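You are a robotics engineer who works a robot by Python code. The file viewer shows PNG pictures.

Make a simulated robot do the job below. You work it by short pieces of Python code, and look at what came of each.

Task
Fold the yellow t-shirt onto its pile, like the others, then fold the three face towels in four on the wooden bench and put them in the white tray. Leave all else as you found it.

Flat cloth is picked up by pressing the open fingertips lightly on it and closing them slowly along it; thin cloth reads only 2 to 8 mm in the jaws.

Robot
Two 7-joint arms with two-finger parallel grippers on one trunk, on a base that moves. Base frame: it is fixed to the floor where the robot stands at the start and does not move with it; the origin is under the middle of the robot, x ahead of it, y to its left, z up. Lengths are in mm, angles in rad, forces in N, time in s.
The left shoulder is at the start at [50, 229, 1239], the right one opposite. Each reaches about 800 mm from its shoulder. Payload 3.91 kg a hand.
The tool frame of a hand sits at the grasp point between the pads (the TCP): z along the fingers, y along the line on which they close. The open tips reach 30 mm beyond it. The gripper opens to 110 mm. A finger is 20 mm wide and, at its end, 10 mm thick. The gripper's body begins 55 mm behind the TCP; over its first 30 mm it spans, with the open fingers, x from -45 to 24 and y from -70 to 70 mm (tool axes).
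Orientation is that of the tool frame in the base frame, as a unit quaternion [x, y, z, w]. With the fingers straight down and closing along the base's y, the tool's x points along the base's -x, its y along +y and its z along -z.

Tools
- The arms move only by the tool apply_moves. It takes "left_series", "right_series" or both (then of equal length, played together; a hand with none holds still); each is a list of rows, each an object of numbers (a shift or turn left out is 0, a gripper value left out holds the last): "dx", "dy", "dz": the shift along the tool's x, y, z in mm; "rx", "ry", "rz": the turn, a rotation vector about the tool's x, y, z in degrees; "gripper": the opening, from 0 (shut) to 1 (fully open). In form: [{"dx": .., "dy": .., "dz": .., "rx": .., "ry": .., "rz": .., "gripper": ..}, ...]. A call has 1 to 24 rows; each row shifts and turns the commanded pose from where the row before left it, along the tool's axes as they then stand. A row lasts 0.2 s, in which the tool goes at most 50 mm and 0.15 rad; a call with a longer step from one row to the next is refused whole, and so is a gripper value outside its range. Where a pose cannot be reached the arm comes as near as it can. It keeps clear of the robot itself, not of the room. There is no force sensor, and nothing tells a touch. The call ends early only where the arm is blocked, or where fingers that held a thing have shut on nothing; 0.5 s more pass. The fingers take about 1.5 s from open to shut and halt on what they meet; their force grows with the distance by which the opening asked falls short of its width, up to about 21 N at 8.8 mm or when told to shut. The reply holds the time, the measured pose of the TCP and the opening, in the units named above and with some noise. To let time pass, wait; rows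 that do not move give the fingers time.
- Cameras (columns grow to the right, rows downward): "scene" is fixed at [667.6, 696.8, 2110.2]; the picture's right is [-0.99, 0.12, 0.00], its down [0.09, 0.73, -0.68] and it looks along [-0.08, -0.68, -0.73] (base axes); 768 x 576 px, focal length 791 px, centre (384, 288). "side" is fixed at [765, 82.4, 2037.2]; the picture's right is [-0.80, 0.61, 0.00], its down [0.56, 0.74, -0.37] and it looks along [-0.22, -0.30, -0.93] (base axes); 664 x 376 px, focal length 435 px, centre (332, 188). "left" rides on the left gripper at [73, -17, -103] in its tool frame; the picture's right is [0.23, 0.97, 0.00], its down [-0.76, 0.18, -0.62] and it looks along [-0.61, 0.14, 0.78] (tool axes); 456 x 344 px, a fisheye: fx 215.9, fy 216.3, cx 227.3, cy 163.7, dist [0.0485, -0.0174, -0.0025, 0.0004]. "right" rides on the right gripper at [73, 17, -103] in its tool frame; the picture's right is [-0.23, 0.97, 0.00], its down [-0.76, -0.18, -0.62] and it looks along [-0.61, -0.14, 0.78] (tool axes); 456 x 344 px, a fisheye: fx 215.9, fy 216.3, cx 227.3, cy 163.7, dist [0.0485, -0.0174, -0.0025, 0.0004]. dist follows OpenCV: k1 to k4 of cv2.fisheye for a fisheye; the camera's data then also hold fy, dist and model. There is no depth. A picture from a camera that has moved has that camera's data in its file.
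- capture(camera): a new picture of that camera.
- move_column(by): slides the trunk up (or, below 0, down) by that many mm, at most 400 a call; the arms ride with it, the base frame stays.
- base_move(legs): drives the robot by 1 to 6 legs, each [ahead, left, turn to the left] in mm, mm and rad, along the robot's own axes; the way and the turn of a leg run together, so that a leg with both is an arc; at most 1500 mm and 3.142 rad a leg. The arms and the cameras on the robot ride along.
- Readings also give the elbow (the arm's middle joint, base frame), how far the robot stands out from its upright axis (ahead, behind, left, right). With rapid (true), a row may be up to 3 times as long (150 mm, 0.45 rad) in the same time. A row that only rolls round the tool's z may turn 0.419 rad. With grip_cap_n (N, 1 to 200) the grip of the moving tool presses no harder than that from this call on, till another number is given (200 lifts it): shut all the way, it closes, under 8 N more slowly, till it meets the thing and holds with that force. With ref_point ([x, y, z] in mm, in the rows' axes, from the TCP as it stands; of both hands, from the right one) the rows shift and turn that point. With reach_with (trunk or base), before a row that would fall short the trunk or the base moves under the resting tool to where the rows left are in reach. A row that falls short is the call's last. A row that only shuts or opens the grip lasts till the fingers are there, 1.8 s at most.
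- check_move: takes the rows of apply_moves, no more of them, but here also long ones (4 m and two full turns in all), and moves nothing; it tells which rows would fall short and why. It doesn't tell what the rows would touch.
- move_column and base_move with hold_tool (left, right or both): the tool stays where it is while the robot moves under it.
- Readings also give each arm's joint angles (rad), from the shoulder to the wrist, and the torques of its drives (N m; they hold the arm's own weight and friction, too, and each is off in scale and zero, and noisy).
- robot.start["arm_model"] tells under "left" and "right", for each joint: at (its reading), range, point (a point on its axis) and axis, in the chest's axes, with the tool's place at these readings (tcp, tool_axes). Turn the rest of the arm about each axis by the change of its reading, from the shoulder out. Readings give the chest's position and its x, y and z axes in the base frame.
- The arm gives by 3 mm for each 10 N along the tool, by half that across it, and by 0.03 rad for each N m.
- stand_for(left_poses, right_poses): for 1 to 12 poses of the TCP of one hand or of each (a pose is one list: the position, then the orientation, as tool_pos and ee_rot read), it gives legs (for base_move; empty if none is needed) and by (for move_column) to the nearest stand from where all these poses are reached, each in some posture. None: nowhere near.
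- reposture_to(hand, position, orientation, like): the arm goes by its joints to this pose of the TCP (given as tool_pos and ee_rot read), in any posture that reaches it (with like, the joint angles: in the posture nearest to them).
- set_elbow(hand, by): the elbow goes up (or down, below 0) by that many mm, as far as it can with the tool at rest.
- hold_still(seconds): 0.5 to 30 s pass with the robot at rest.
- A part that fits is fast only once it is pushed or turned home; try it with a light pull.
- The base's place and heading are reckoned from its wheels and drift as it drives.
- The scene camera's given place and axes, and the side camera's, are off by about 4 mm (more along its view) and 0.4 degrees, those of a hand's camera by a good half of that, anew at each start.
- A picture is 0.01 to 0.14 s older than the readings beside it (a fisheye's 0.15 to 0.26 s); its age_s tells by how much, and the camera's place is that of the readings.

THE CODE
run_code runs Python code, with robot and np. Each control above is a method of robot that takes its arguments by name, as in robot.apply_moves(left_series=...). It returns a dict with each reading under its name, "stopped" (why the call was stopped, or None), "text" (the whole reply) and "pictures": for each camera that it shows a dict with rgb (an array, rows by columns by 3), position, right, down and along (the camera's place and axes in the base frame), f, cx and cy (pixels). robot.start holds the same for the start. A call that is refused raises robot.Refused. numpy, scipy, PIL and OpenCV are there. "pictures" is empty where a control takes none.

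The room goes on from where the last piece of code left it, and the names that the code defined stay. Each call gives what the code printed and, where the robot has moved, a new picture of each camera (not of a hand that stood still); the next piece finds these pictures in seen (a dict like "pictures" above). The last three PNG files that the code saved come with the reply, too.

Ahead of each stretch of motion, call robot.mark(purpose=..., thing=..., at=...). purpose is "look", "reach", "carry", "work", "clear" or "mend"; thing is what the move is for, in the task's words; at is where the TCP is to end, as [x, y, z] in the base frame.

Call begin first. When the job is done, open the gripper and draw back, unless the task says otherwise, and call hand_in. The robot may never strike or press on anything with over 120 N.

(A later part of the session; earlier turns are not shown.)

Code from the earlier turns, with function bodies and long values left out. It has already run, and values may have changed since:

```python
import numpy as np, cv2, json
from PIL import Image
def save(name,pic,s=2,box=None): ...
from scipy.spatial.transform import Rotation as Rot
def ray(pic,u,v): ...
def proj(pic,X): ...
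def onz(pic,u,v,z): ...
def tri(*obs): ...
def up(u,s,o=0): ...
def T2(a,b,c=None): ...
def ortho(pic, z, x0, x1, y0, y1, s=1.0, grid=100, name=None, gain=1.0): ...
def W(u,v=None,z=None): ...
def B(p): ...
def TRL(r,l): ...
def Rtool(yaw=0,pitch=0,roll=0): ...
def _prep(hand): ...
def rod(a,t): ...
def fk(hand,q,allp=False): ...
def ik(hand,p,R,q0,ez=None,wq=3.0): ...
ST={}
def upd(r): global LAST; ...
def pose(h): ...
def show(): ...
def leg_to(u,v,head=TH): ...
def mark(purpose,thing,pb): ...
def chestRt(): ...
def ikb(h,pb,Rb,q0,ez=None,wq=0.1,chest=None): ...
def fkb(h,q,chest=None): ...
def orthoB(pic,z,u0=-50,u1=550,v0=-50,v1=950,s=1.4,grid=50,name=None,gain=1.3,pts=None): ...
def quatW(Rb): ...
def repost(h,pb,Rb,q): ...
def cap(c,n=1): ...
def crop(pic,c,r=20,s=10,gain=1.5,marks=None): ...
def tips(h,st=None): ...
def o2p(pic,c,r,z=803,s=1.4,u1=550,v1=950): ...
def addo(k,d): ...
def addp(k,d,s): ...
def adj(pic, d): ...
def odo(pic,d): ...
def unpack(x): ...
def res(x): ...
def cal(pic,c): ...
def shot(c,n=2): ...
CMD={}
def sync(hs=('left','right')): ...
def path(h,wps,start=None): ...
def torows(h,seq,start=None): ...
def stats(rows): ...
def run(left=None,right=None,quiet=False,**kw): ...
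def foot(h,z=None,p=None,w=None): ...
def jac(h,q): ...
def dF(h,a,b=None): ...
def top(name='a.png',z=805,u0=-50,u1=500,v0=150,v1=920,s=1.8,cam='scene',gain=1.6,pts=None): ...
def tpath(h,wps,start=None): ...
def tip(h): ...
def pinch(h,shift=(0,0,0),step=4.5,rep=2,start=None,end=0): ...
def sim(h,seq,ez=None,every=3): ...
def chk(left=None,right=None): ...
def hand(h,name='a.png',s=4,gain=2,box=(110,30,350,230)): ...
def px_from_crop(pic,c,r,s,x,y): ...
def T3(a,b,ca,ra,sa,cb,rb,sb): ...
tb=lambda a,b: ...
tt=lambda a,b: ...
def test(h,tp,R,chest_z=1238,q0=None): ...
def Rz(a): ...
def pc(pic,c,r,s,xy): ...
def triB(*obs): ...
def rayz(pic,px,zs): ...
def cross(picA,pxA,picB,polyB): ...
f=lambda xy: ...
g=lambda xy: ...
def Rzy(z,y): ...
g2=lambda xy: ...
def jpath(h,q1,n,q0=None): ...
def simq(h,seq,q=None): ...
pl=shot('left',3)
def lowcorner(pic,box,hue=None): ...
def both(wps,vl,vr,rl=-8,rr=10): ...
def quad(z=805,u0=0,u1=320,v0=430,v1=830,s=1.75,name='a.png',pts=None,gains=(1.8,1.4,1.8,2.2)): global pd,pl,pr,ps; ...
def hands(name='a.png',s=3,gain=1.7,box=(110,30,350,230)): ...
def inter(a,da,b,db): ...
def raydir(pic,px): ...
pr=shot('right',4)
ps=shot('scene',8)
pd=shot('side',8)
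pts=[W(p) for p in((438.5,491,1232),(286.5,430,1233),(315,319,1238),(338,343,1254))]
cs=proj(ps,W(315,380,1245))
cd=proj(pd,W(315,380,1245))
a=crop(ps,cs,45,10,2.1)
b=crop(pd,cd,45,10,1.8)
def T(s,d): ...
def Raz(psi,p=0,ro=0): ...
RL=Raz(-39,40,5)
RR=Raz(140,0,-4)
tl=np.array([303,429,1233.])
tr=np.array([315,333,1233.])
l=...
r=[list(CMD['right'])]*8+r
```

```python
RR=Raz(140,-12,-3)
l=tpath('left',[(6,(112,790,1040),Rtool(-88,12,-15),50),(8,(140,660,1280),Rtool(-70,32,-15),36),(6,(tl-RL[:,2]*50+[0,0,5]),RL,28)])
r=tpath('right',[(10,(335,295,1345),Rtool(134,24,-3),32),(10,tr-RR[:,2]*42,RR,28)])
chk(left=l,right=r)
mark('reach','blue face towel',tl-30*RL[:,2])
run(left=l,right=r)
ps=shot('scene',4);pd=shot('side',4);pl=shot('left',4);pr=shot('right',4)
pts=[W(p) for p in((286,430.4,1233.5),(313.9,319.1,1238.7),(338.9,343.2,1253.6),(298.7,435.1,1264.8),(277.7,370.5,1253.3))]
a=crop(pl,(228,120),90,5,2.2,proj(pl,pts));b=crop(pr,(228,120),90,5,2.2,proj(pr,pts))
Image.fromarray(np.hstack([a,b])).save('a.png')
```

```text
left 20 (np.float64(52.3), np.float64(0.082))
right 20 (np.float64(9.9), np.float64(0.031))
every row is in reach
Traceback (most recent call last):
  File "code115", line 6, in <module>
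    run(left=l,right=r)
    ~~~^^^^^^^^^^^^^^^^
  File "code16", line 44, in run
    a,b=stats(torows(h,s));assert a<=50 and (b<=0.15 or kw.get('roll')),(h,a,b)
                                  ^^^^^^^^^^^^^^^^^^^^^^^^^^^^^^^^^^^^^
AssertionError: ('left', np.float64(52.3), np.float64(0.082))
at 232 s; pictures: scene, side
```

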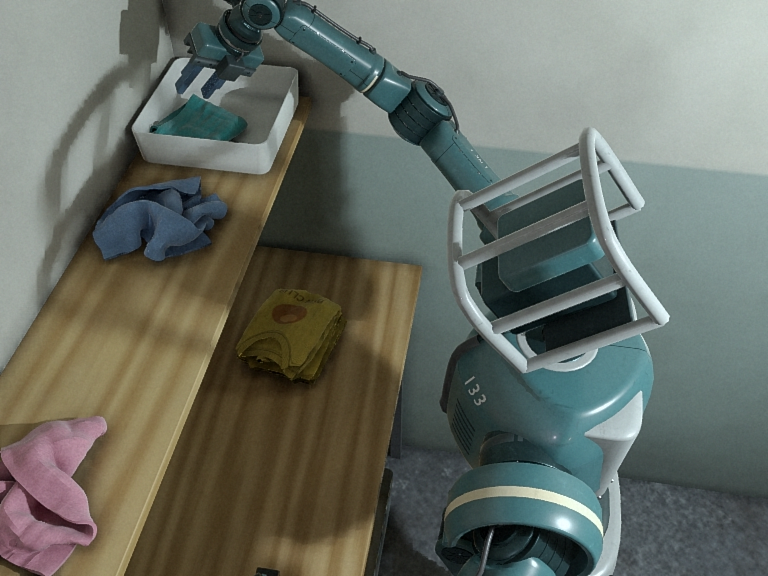

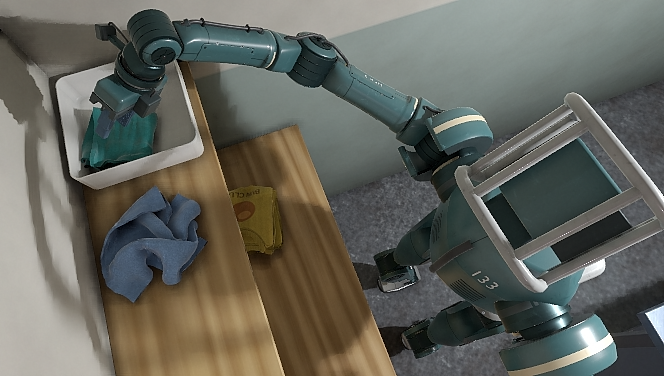

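```python
l=tpath('left',[(6,(112,790,1040),Rtool(-88,12,-15),50),(8,(140,660,1280),Rtool(-70,32,-15),36),(8,(tl-RL[:,2]*50+[0,0,5]),RL,28)])
r=tpath('right',[(11,(335,295,1345),Rtool(134,24,-3),32),(11,tr-RR[:,2]*42,RR,28)])
run(left=l,right=r)
ps=shot('scene',4);pd=shot('side',4);pl=shot('left',4);pr=shot('right',4)
pts=[W(p) for p in((286,430.4,1233.5),(313.9,319.1,1238.7),(338.9,343.2,1253.6),(298.7,435.1,1264.8),(277.7,370.5,1253.3))]
a=crop(pl,(228,120),90,5,2.2,proj(pl,pts));b=crop(pr,(228,120),90,5,2.2,proj(pr,pts))
Image.fromarray(np.hstack([a,b])).save('a.png')
```

```text
left at [ 260.3  456.3 1298.6] err [ 0.6 -0.9 -0.5] rot [ 0.005  0.005 -0.002] open 28.8 elb [  73.  786. 1329.] q [ 1.85 -0.14 -1.23  1.11  1.25 -1.42  0.56] tq [13.84, 2.47, 5.68, -0.08, -0.45, 0.58, 0.08]
right at [ 301.4  340.6 1300.8] err [ 0.3  0.8 -2.5] rot [-0.001  0.003 -0.006] open 28.8 elb [  24.  235. 1356.] q [ 2.02  0.59 -1.52  1.08  1.58 -1.89 -1.96] tq [14.57, -2.01, 4.31, -0.82, -0.07, 0.08, -0.01]
t 236.9 chest [-268.  620. 1238.]
at 237 s; pictures: scene, right, left, side, a.png
```

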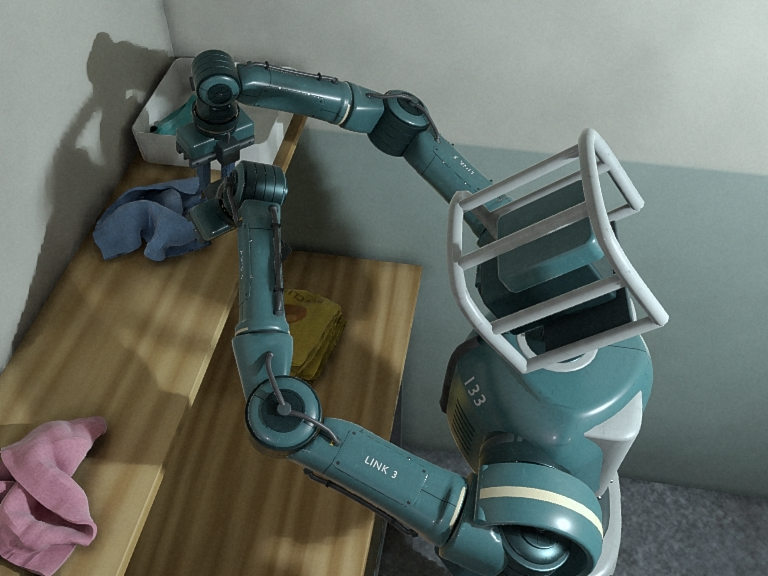

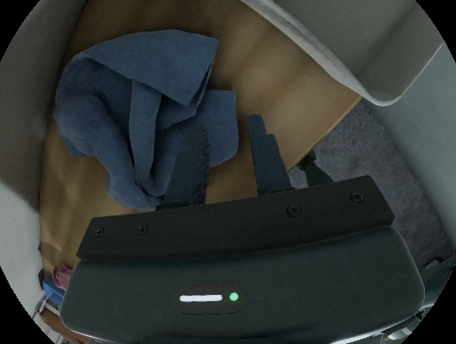

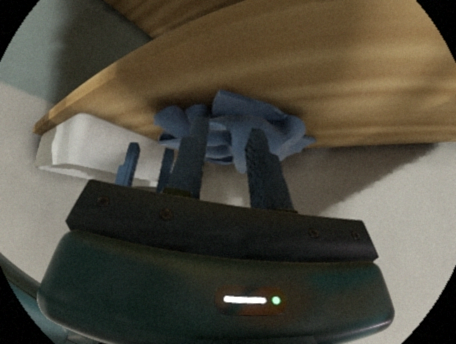

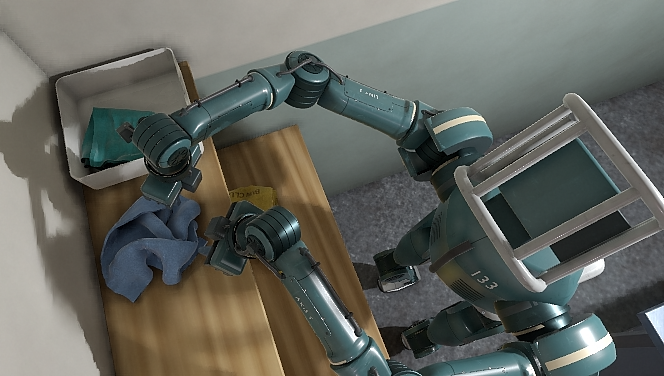

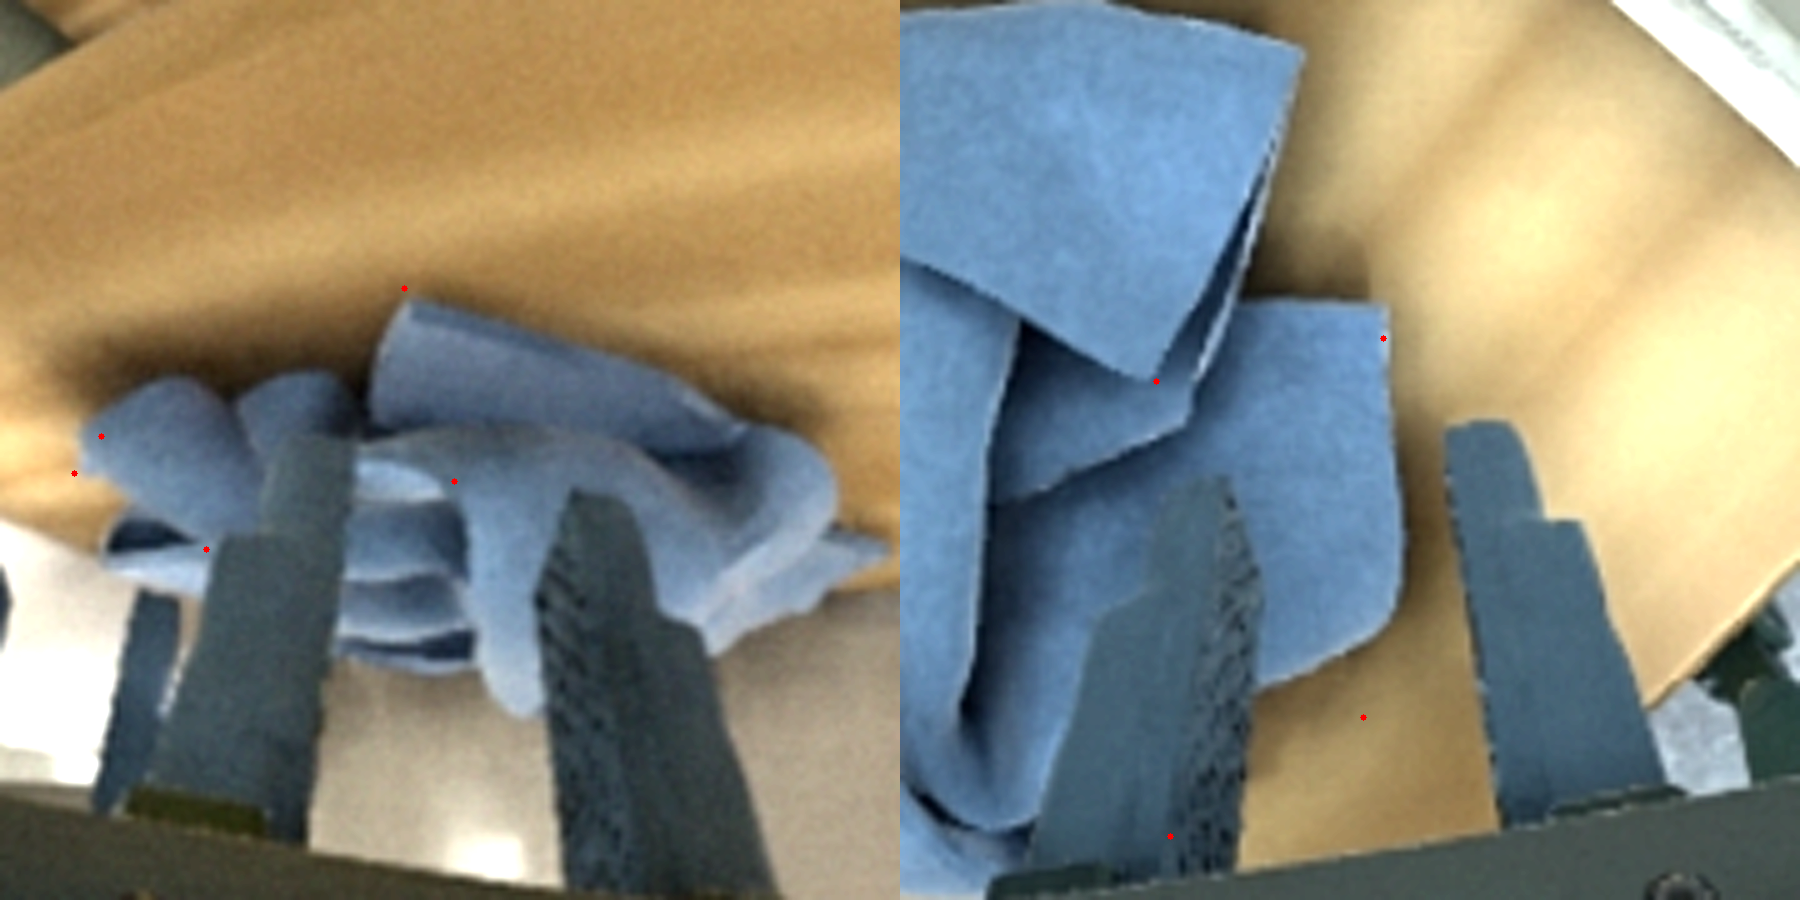

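```python
cc=(228,120)
print('c2',triB(pc(ps,cs,45,10,(537,742)),pc(pd,cd,45,10,(688,655)),pc(pl,cc,90,5,(410,300))))
print('c2 side+left',triB(pc(pd,cd,45,10,(688,655)),pc(pl,cc,90,5,(410,300))))
print('c3',triB(pc(ps,cs,45,10,(573,240)),pc(pd,cd,45,10,(397,175)),pc(pr,cc,90,5,(485,303))))
print('c3 sc+right',triB(pc(ps,cs,45,10,(573,240)),pc(pr,cc,90,5,(485,303))))
print('c4',triB(pc(ps,cs,45,10,(372,248)),pc(pd,cd,45,10,(268,305)),pc(pr,cc,90,5,(250,380))))
print('c34',triB(pc(pd,cd,45,10,(325,335)),pc(pr,cc,90,5,(290,425))))
def fpts(tp,R,g):
    out=[]
    for s in(1,-1):
        for y in(g/2,g/2+10):
            for x in(-10,10): out.append(np.array(tp)+s*y*R[:,1]+x*R[:,0])
    return np.array(out)
def fp(pic,c,r,s,gain,tp,R,g): return crop(pic,c,r,s,gain,proj(pic,[W(p) for p in fpts(tp,R,g)]))
Image.fromarray(np.hstack([fp(pl,cc,90,5,2.2,tl,RL,28),fp(pr,cc,90,5,2.2,tr,RR,28)])).save('a.png')
Image.fromarray(np.hstack([orthoB(pl,1235,260,360,380,480,8,gain=2.2,pts=fpts(tl,RL,28)),orthoB(pr,1236,270,370,290,390,8,gain=2.2,pts=fpts(tr,RR,28))])).save('b.png')
```

```text
c2 (array([ 285.5,  431.8, 1236. ]), [0.8, 0.8, 0.5])
c2 side+left (array([ 285.2,  431.8, 1236.9]), [0.5, 0.5])
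c3 (array([ 316. ,  315.4, 1233.8]), [1.3, 2.2, 1.0])
c3 sc+right (array([ 317.1,  315.1, 1234.4]), [0.1, 0.1])
c4 (array([ 339.1,  343.4, 1253.9]), [0.1, 0.6, 0.6])
c34 (array([ 331.3,  348.9, 1245.4]), [0.5, 0.5])
at 237 s; pictures: a.png, b.png
```

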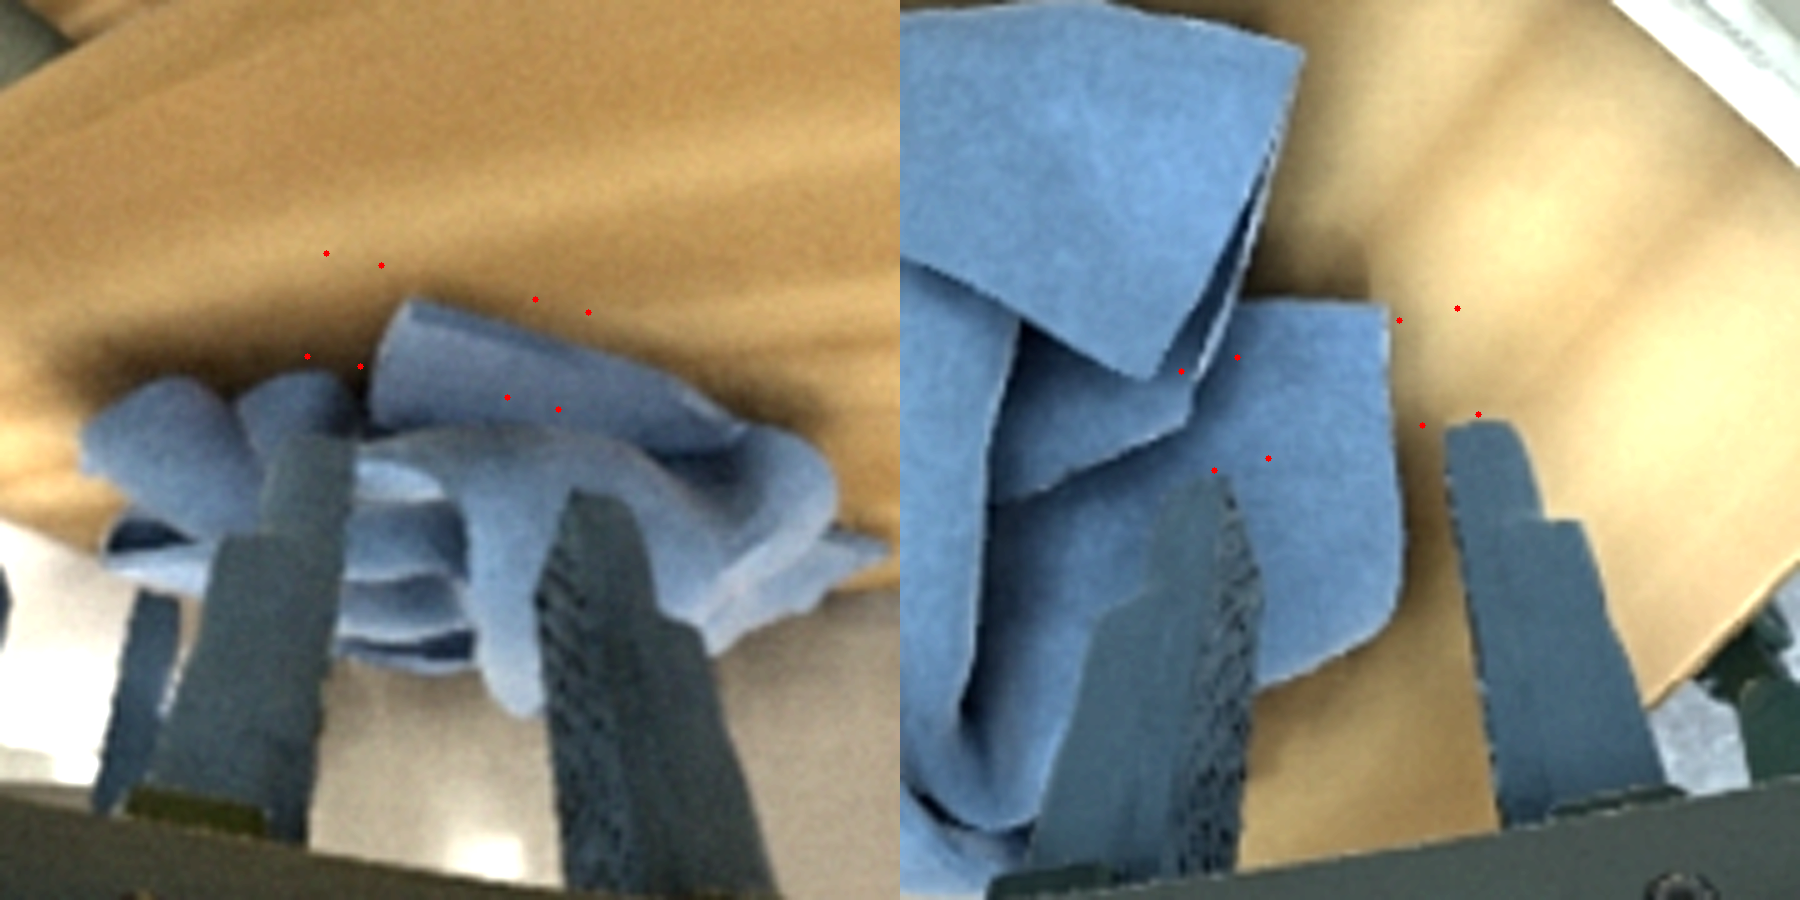

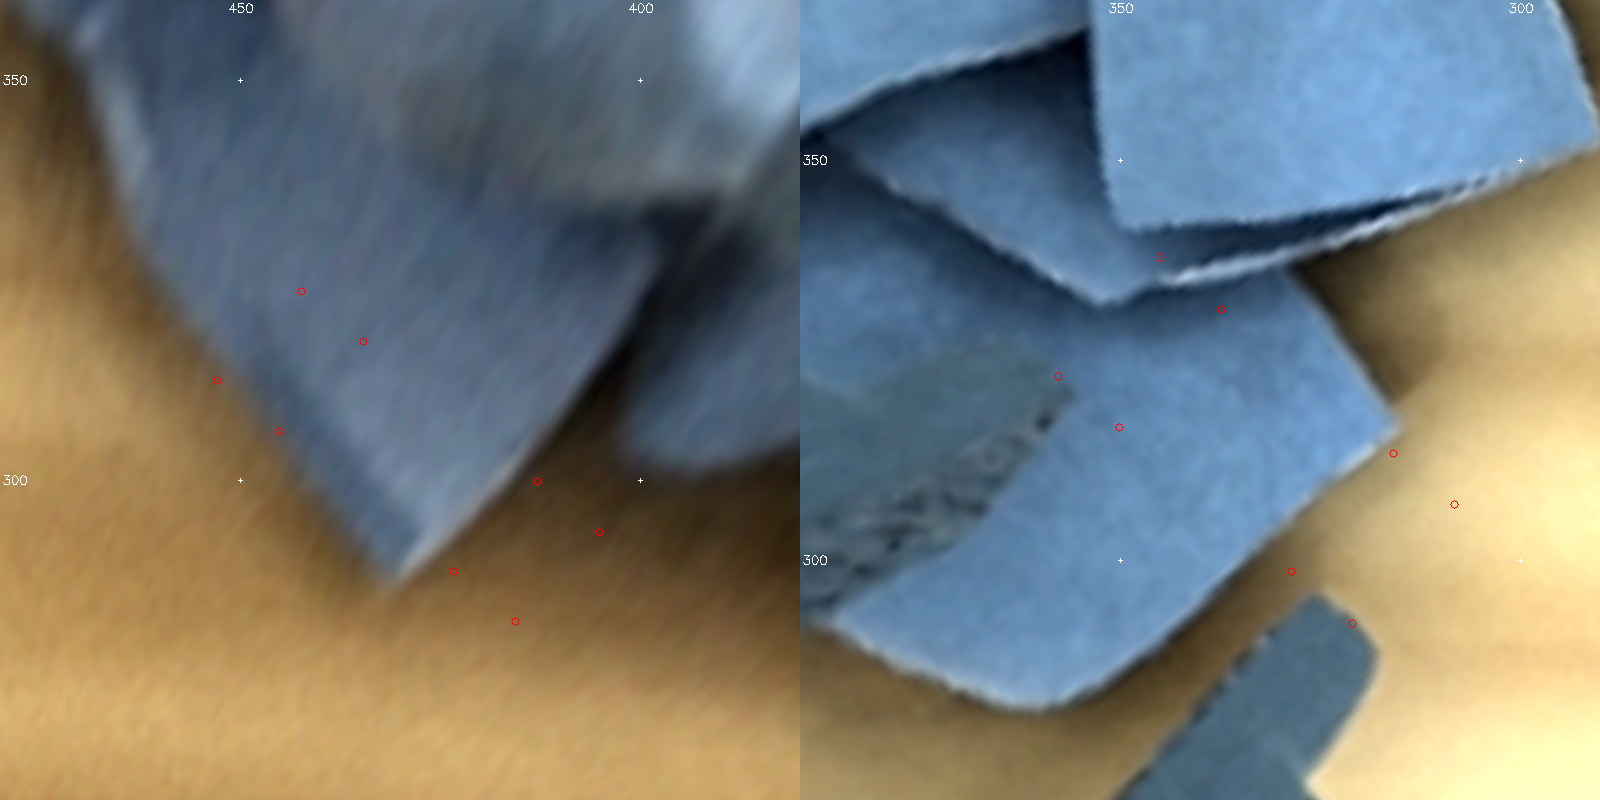

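```python
tl=np.array([309,424.5,1234.5]);tr=np.array([314.5,333,1230.])
A0=dict(ST)
l=tpath('left',[(4,tl+[-14,12,9],RL,28),(3,tl,RL,28)])
r=tpath('right',[(4,tr+[-6,-6,13],RR,27),(3,tr,RR,27)])
chk(left=l,right=r);run(left=l,right=r)
print(dF('left',A0),dF('right',A0))
pl=shot('left',3);pr=shot('right',3)
Image.fromarray(np.hstack([crop(pl,cc,90,5,2.2),crop(pr,cc,90,5,2.2)])).save('a.png')
```

```text
left 7 (np.float64(11.8), np.float64(0.0))
right 7 (np.float64(10.3), np.float64(0.0))
every row is in reach
left at [ 293.1  434.6 1257.5] err [ 0.4 -0.5  0.1] rot [0.003 0.002 0.004] open 27.8 elb [  72.  759. 1307.] q [ 1.78 -0.23 -1.27  0.94  1.19 -1.32  0.48] tq [13.68, 1.27, 4.85, 0.01, -0.29, 0.55, 0.02]
right at [ 307.8  337.  1261.6] err [-0.9  1.1  2.3] rot [ 0.003 -0.004 -0.005] open 25.7 elb [  26.  223. 1335.] q [ 1.95  0.64 -1.52  1.15  1.56 -1.82 -1.93] tq [10.7, -2.12, 2.89, -0.06, 0.11, 0.23, 0.02]
t 239.5 chest [-269.  620. 1238.]
[-0.1  1.7  1.2] [-0.4 -0.9  7. ]
at 240 s; pictures: scene, right, left, side, a.png
```

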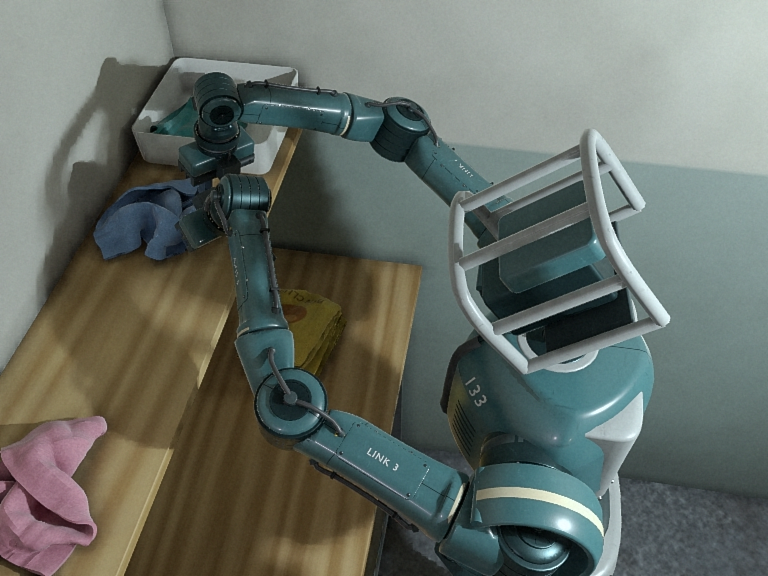

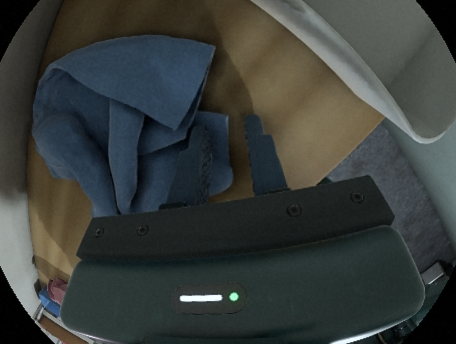

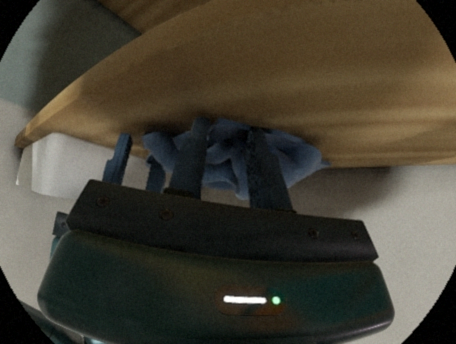

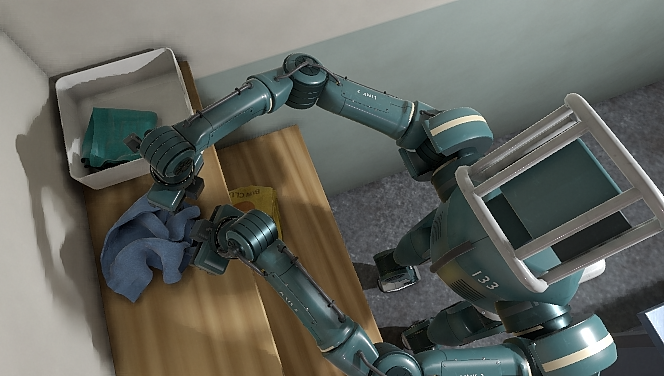

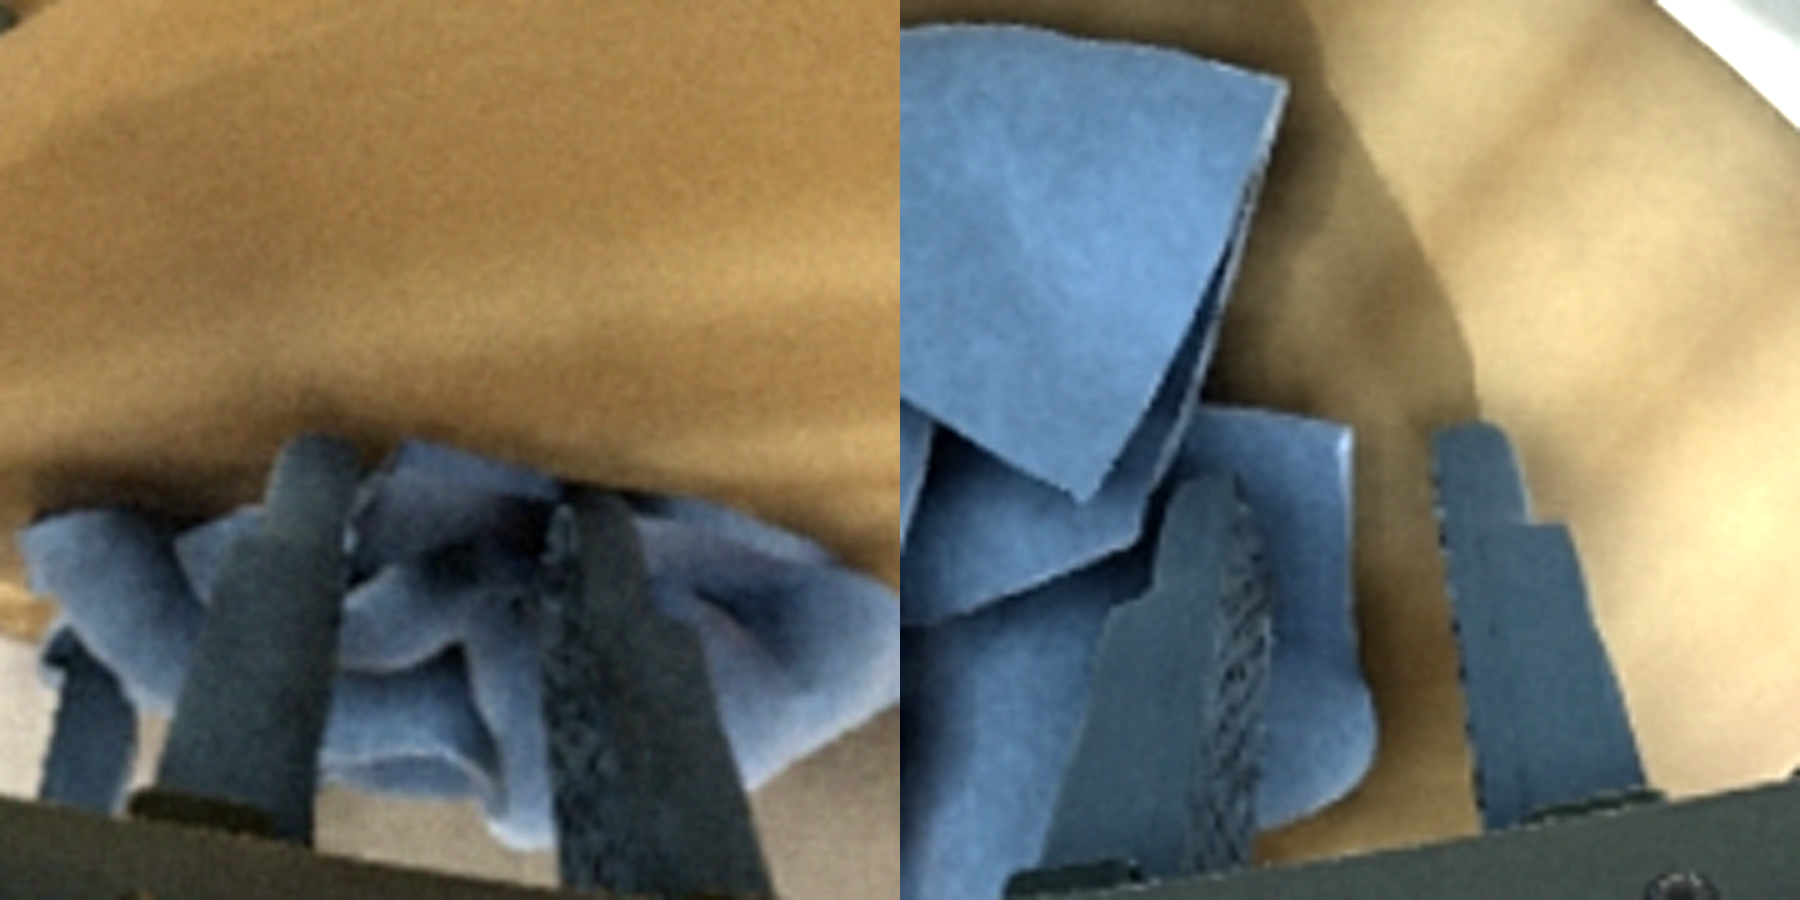

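```python
RL=Raz(-39,50,5)
tl=np.array([310,423.5,1229.5])
l=tpath('left',[(3,tl,RL,28)])
chk(left=l);run(left=l)
print(dF('left',A0))
pl=shot('left',3);pd=shot('side',3)
Image.fromarray(np.hstack([crop(pl,cc,60,7.5,2.8),crop(pd,proj(pd,W(305,420,1245)),36,12.5,1.8)])).save('a.png')
```

```text
left 3 (np.float64(3.0), np.float64(0.058))
every row is in reach
left at [ 290.4  437.8 1253.3] err [-0.7  1.2  4.6] rot [-0.007 -0.004  0.002] open 27.6 elb [  83.  797. 1294.] q [ 1.74 -0.11 -1.34  1.19  1.07 -1.17  0.66] tq [9.96, 0.18, 3.03, 0.05, 0.04, 0.25, -0.05]
t 240.6 chest [-269.  620. 1237.]
[-2.3  5.   7.8]
at 241 s; pictures: scene, left, side, a.png
```

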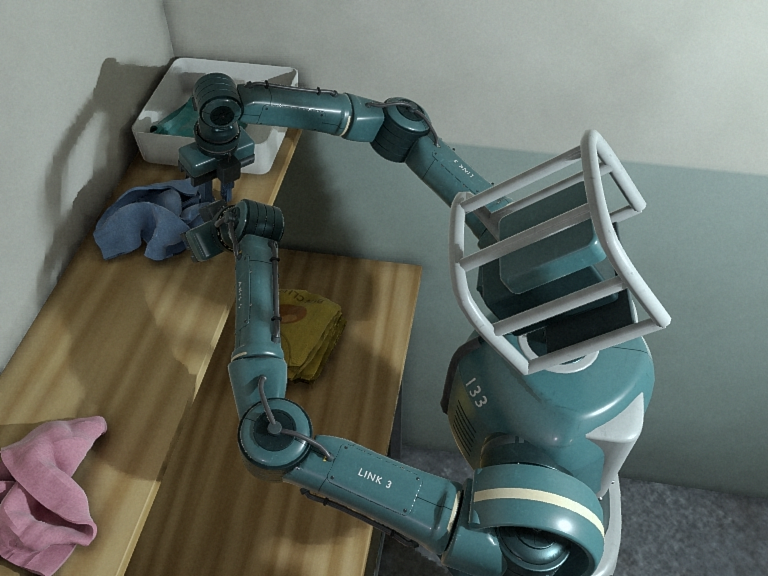

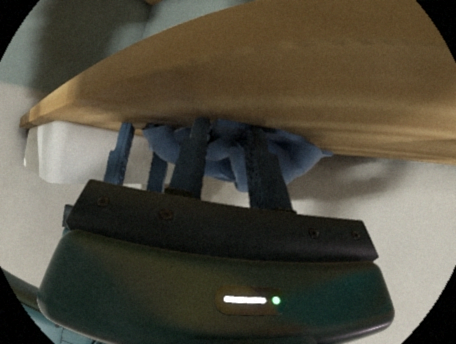

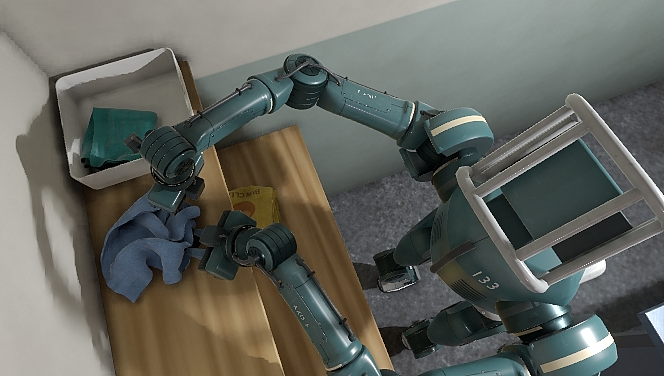

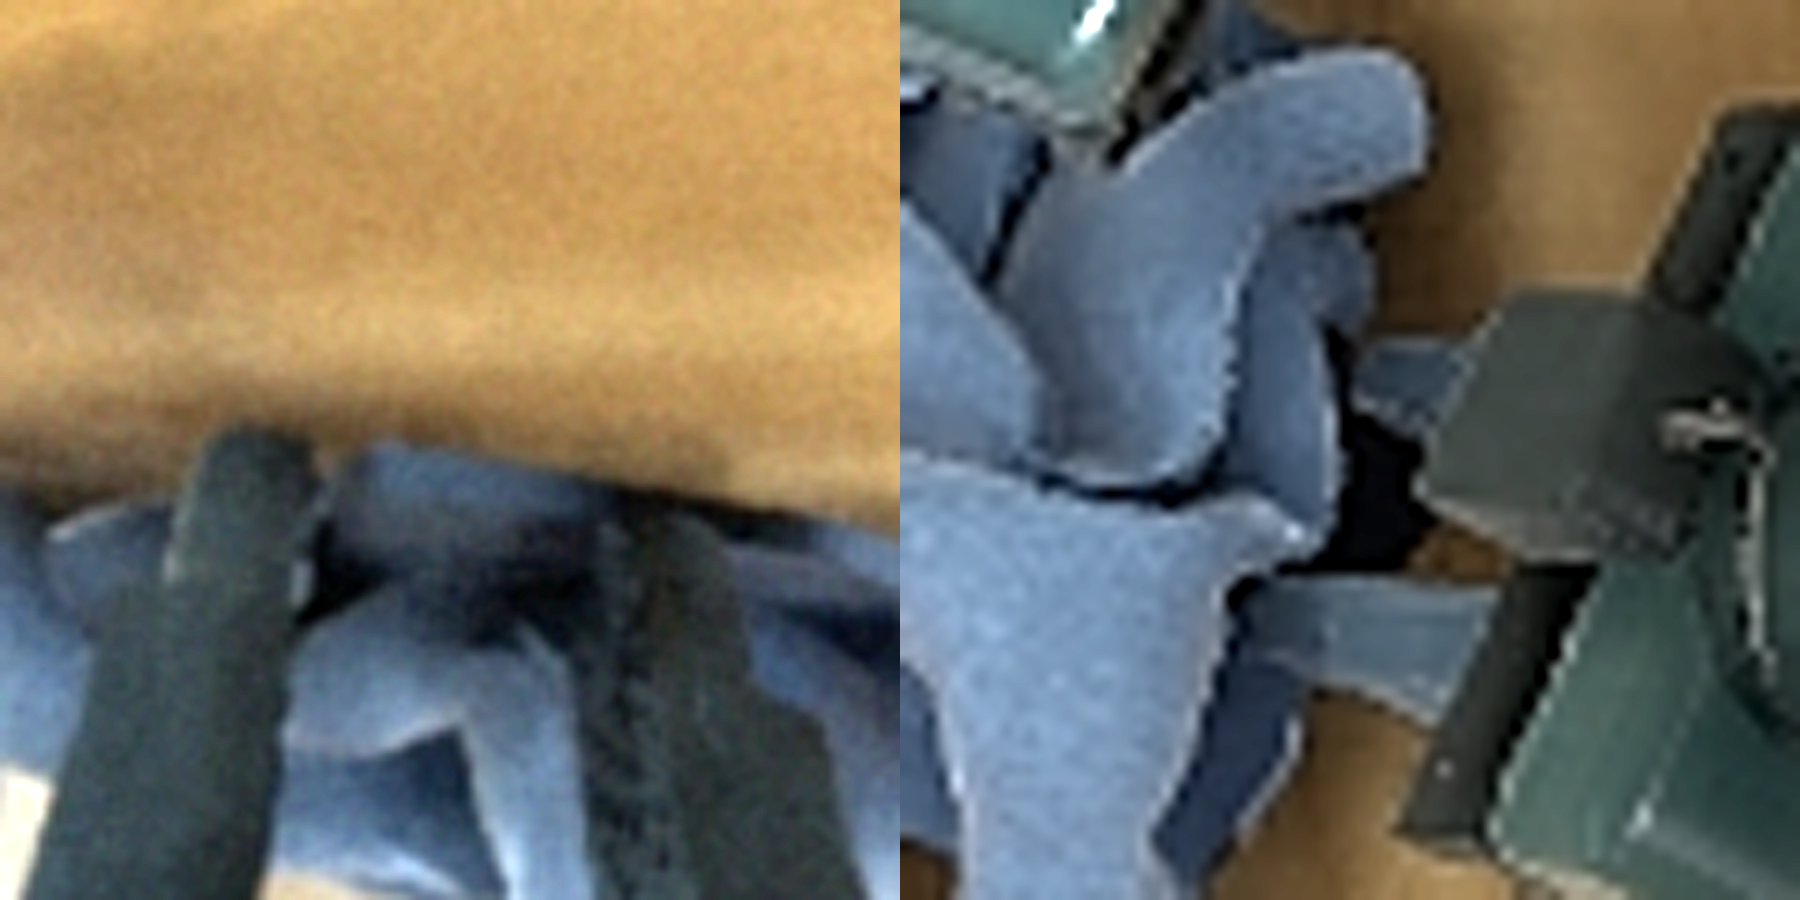

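```python
l=pinch('left',(2,2.5,0.5),step=5.5,rep=2)
r=pinch('right',(5,6,-0.5),step=5.3,rep=2)
run(left=l,right=r)
pl=shot('left',3);pr=shot('right',3)
Image.fromarray(np.hstack([crop(pl,cc,60,7.5,2.8),crop(pr,cc,60,7.5,2.4)])).save('a.png')
```

```text
left at [ 289.5  436.3 1252.6] err [-3.6 -2.9  3.4] rot [-0.011 -0.004 -0.006] open 7.7 elb [  83.  797. 1293.] q [ 1.74 -0.1  -1.34  1.2   1.07 -1.16  0.65] tq [11.07, 4.03, 3.28, -2.05, -0.73, -0.6, -0.03]
right at [ 311.9  342.3 1262.5] err [-1.8  0.4  3.7] rot [ 0.001 -0.002  0.   ] open 6.7 elb [  30.  230. 1335.] q [ 1.94  0.61 -1.52  1.12  1.55 -1.82 -1.94] tq [10.49, -2.28, 2.77, -0.08, 0.17, 0.35, 0.04]
t 248.9 chest [-270.  619. 1237.]
at 249 s; pictures: scene, right, left, side, a.png
```

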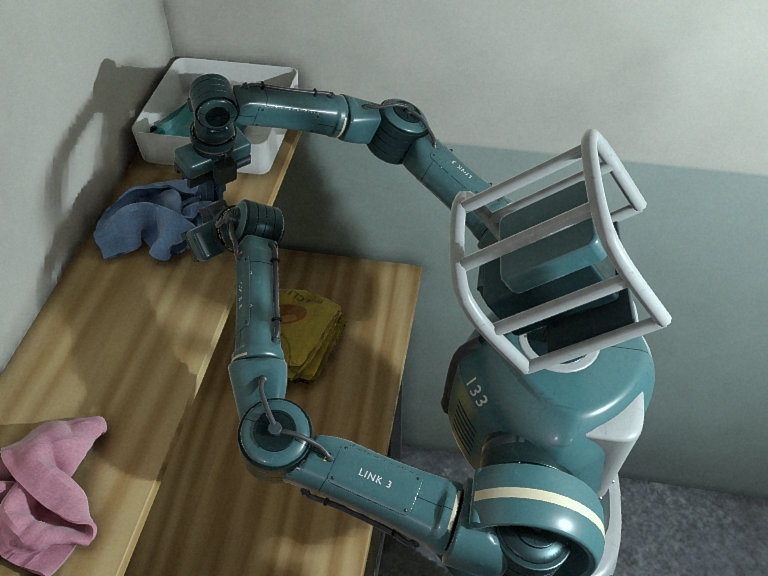

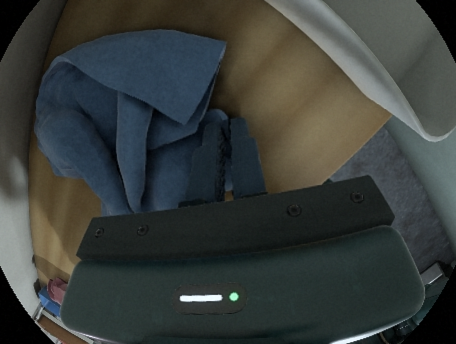

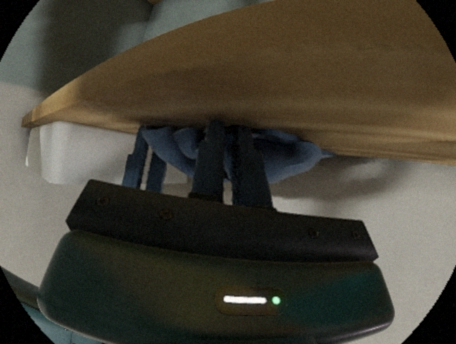

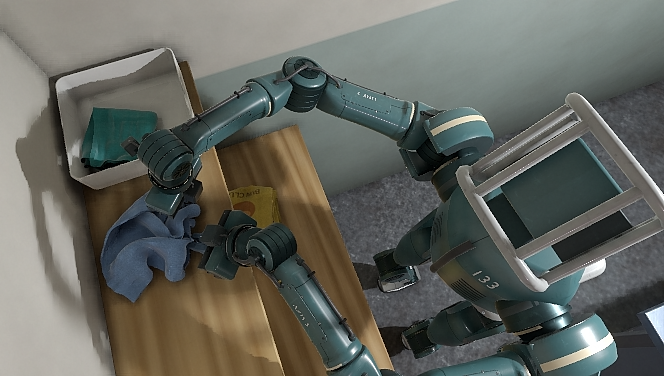

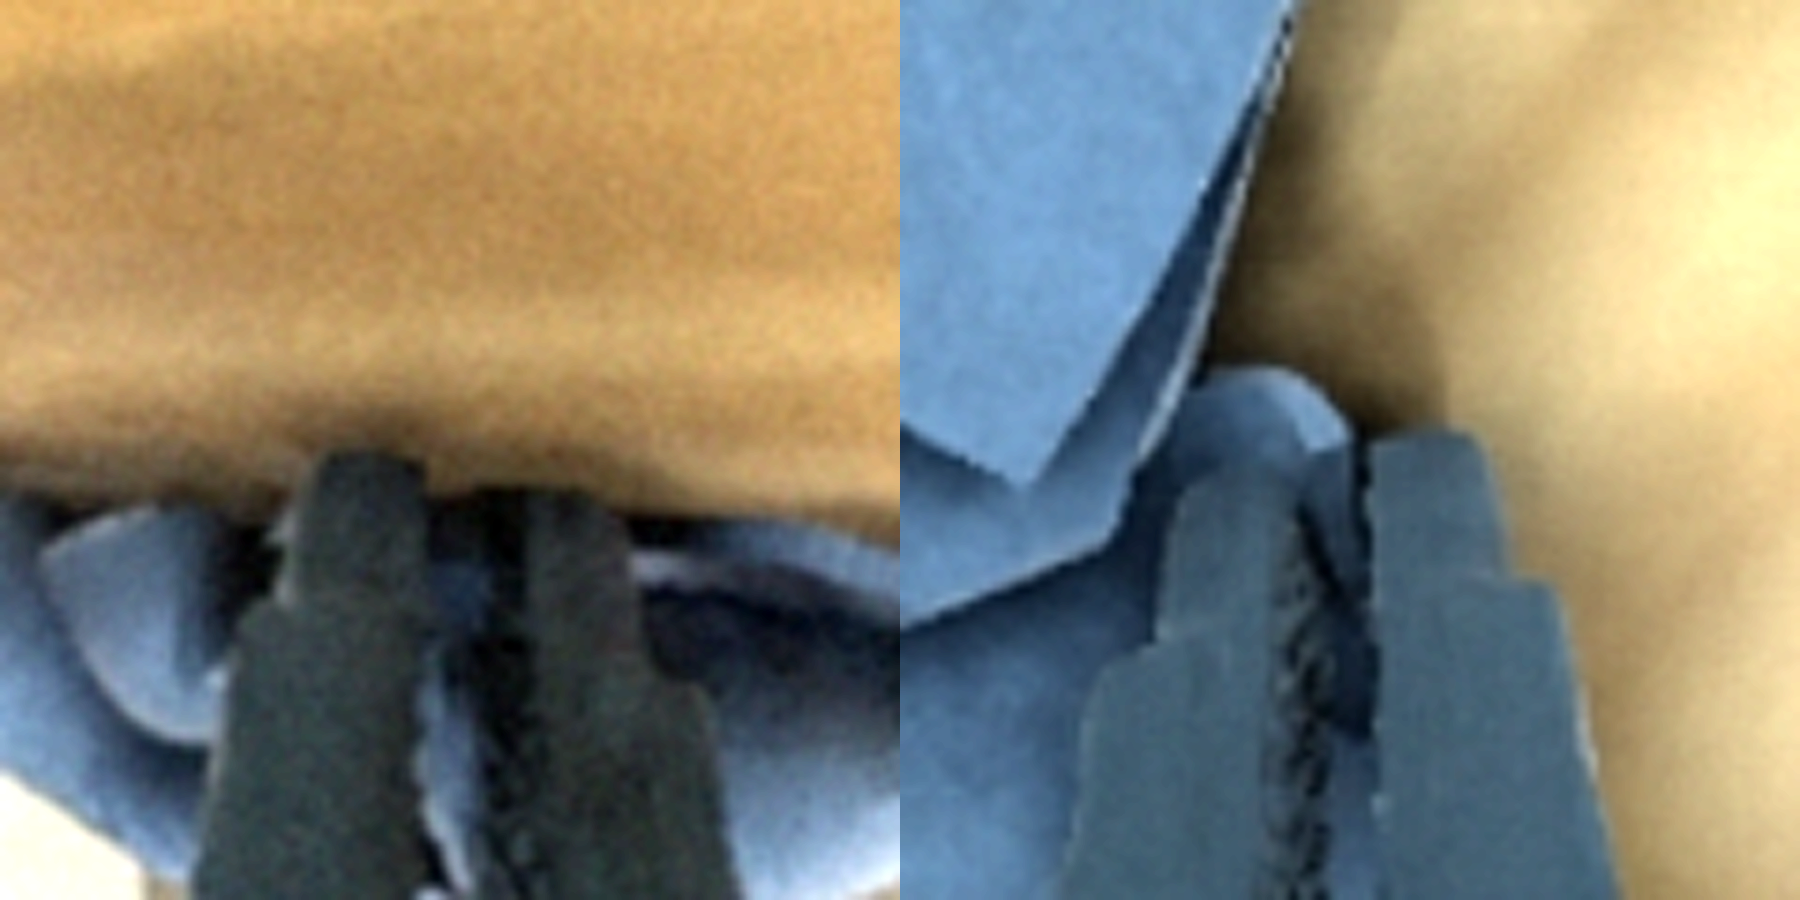

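```python
mark('carry','blue face towel',(100,700,1150))
l=tpath('left',[(2,(304,432,1246),Raz(-39,48,5),0),(4,(272,505,1285),Rtool(-60,28,-25),0)])
r=tpath('right',[(2,(314,338,1248),RR,0),(4,(275,345,1288),Rtool(118,14,0),0)])
chk(left=l,right=r);run(left=l,right=r)
hands('a.png',gain=2.2)
```

```text
left 6 (np.float64(29.8), np.float64(0.071))
right 6 (np.float64(17.4), np.float64(0.101))
every row is in reach
left at [ 258.2  515.2 1308.8] err [ 0.3 -1.  -0.2] rot [0.003 0.003 0.002] open 3.6 elb [  78.  841. 1330.] q [ 1.85  0.03 -1.2   1.25  1.37 -1.48  0.3 ] tq [14.23, 1.72, 5.8, -0.17, -0.32, 0.48, 0.03]
right at [ 268.4  346.5 1316.1] err [ 0.7  1.5 -1. ] rot [0.003 0.002 0.   ] open 2.6 elb [   4.  204. 1351.] q [ 2.03  0.71 -1.44  1.27  1.66 -1.88 -1.47] tq [12.71, -2.49, 4.48, -0.66, -0.09, 0.2, 0.05]
t 251.2 chest [-268.  619. 1238.]
at 251 s; pictures: scene, right, left, side, a.png
```

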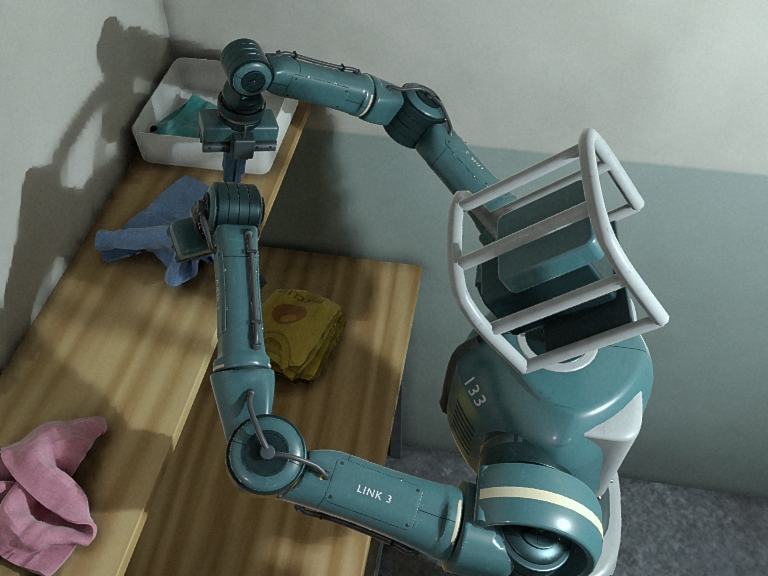

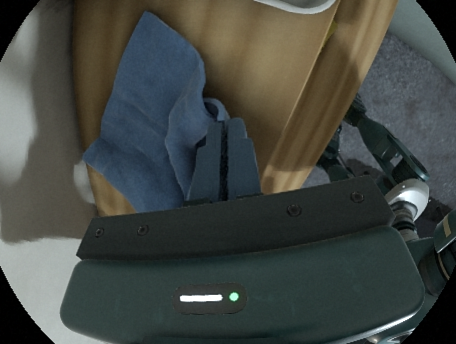

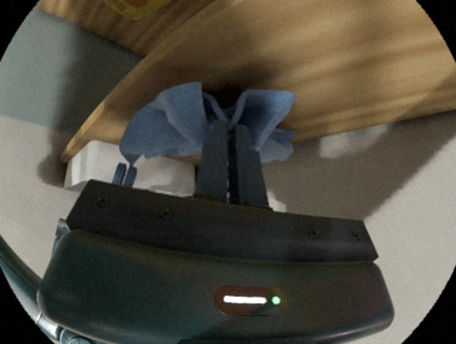

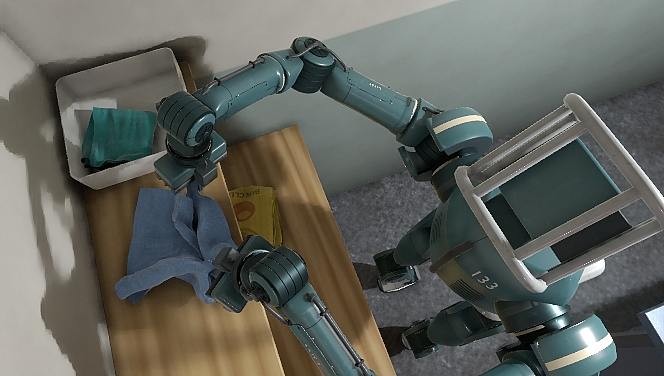

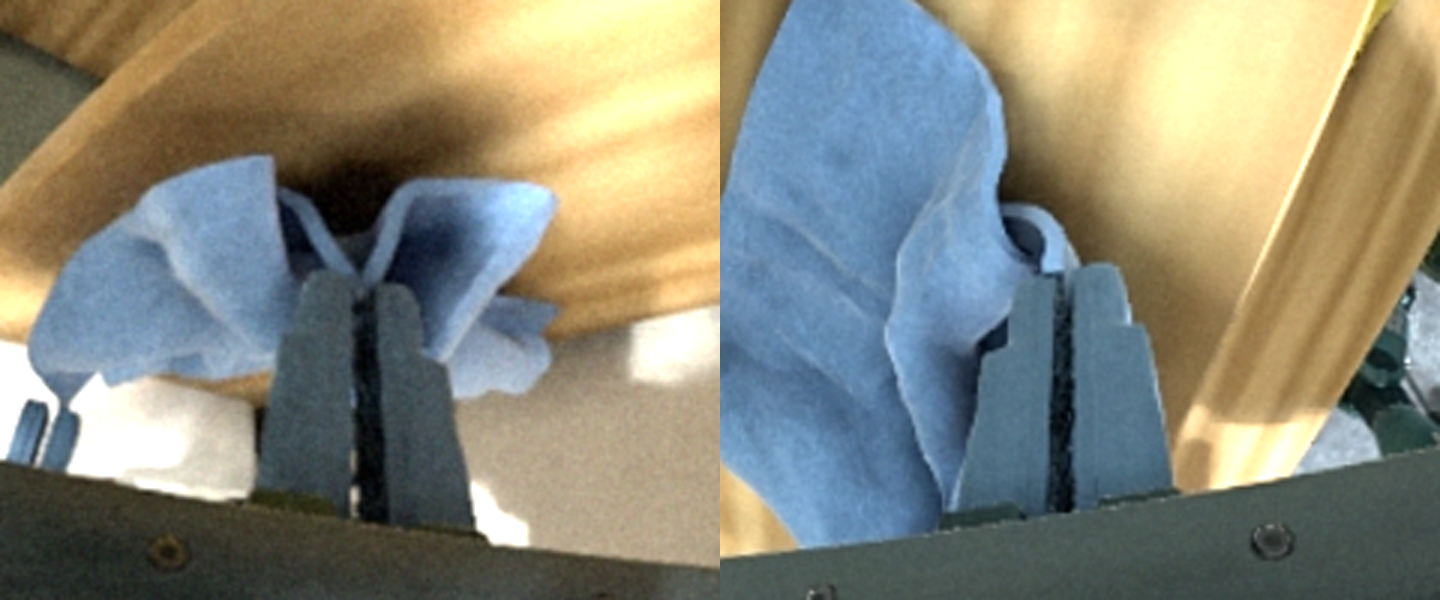

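```python
l=tpath('left',[(6,(178,635,1268),Rtool(-82,24,-14),0),(5,(85,690,1200),Rtool(-90,14,-10),0)])
r=tpath('right',[(6,(178,402,1268),Rtool(96,22,8),0),(5,(85,452,1200),Rtool(90,14,10),0)])
chk(left=l,right=r)
l2=tpath('left',[(4,(22,700,1128),Rtool(-90,2,-10),0)],start=l[-1]);r2=tpath('right',[(4,(22,458,1128),Rtool(90,2,10),0)],start=r[-1])
_=sim('left',l+l2,every=3);_=sim('right',r+r2,every=3)
```

```text
left 11 (np.float64(29.6), np.float64(0.084))
right 11 (np.float64(27.6), np.float64(0.078))
every row is in reach
left 2 [ 1.85  0.25 -1.17  1.54  1.47 -1.62  0.16] 0.0 elb [  73.  907. 1329.] wr [ 132.  647. 1467.]
left 5 [ 1.86  0.4  -1.15  1.78  1.56 -1.73  0.03] 0.0 elb [  61.  951. 1329.] wr [  89.  684. 1463.]
left 8 [ 1.81  0.52 -1.12  1.99  1.7  -1.78  0.03] 0.0 elb [  50.  988. 1311.] wr [  56.  716. 1440.]
left 11 [ 1.72  0.6  -1.12  2.19  1.78 -1.76  0.08] 0.0 elb [  43. 1010. 1285.] wr [  27.  730. 1395.]
left 14 [ 1.6   0.66 -1.16  2.33  1.83 -1.69  0.14] 0.0 elb [  38. 1024. 1253.] wr [  14.  738. 1345.]
right 2 [ 2.03  0.84 -1.39  1.58  1.73 -1.81 -1.06] 0.0 elb [ -21.  173. 1339.] wr [ 162.  357. 1491.]
right 5 [ 2.03  0.96 -1.35  1.89  1.78 -1.72 -0.65] 0.0 elb [ -45.  149. 1329.] wr [  96.  374. 1470.]
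right 8 [ 2.02  0.98 -1.35  2.08  1.88 -1.69 -0.41] 0.0 elb [ -49.  144. 1324.] wr [  59.  398. 1442.]
right 11 [ 1.97  1.01 -1.38  2.28  1.94 -1.61 -0.22] 0.0 elb [ -52.  138. 1311.] wr [  27.  416. 1395.]
right 14 [ 1.88  1.05 -1.43  2.41  1.97 -1.54 -0.17] 0.0 elb [ -54.  132. 1292.] wr [  14.  420. 1345.]
at 251 s; pictures: scene, side
```

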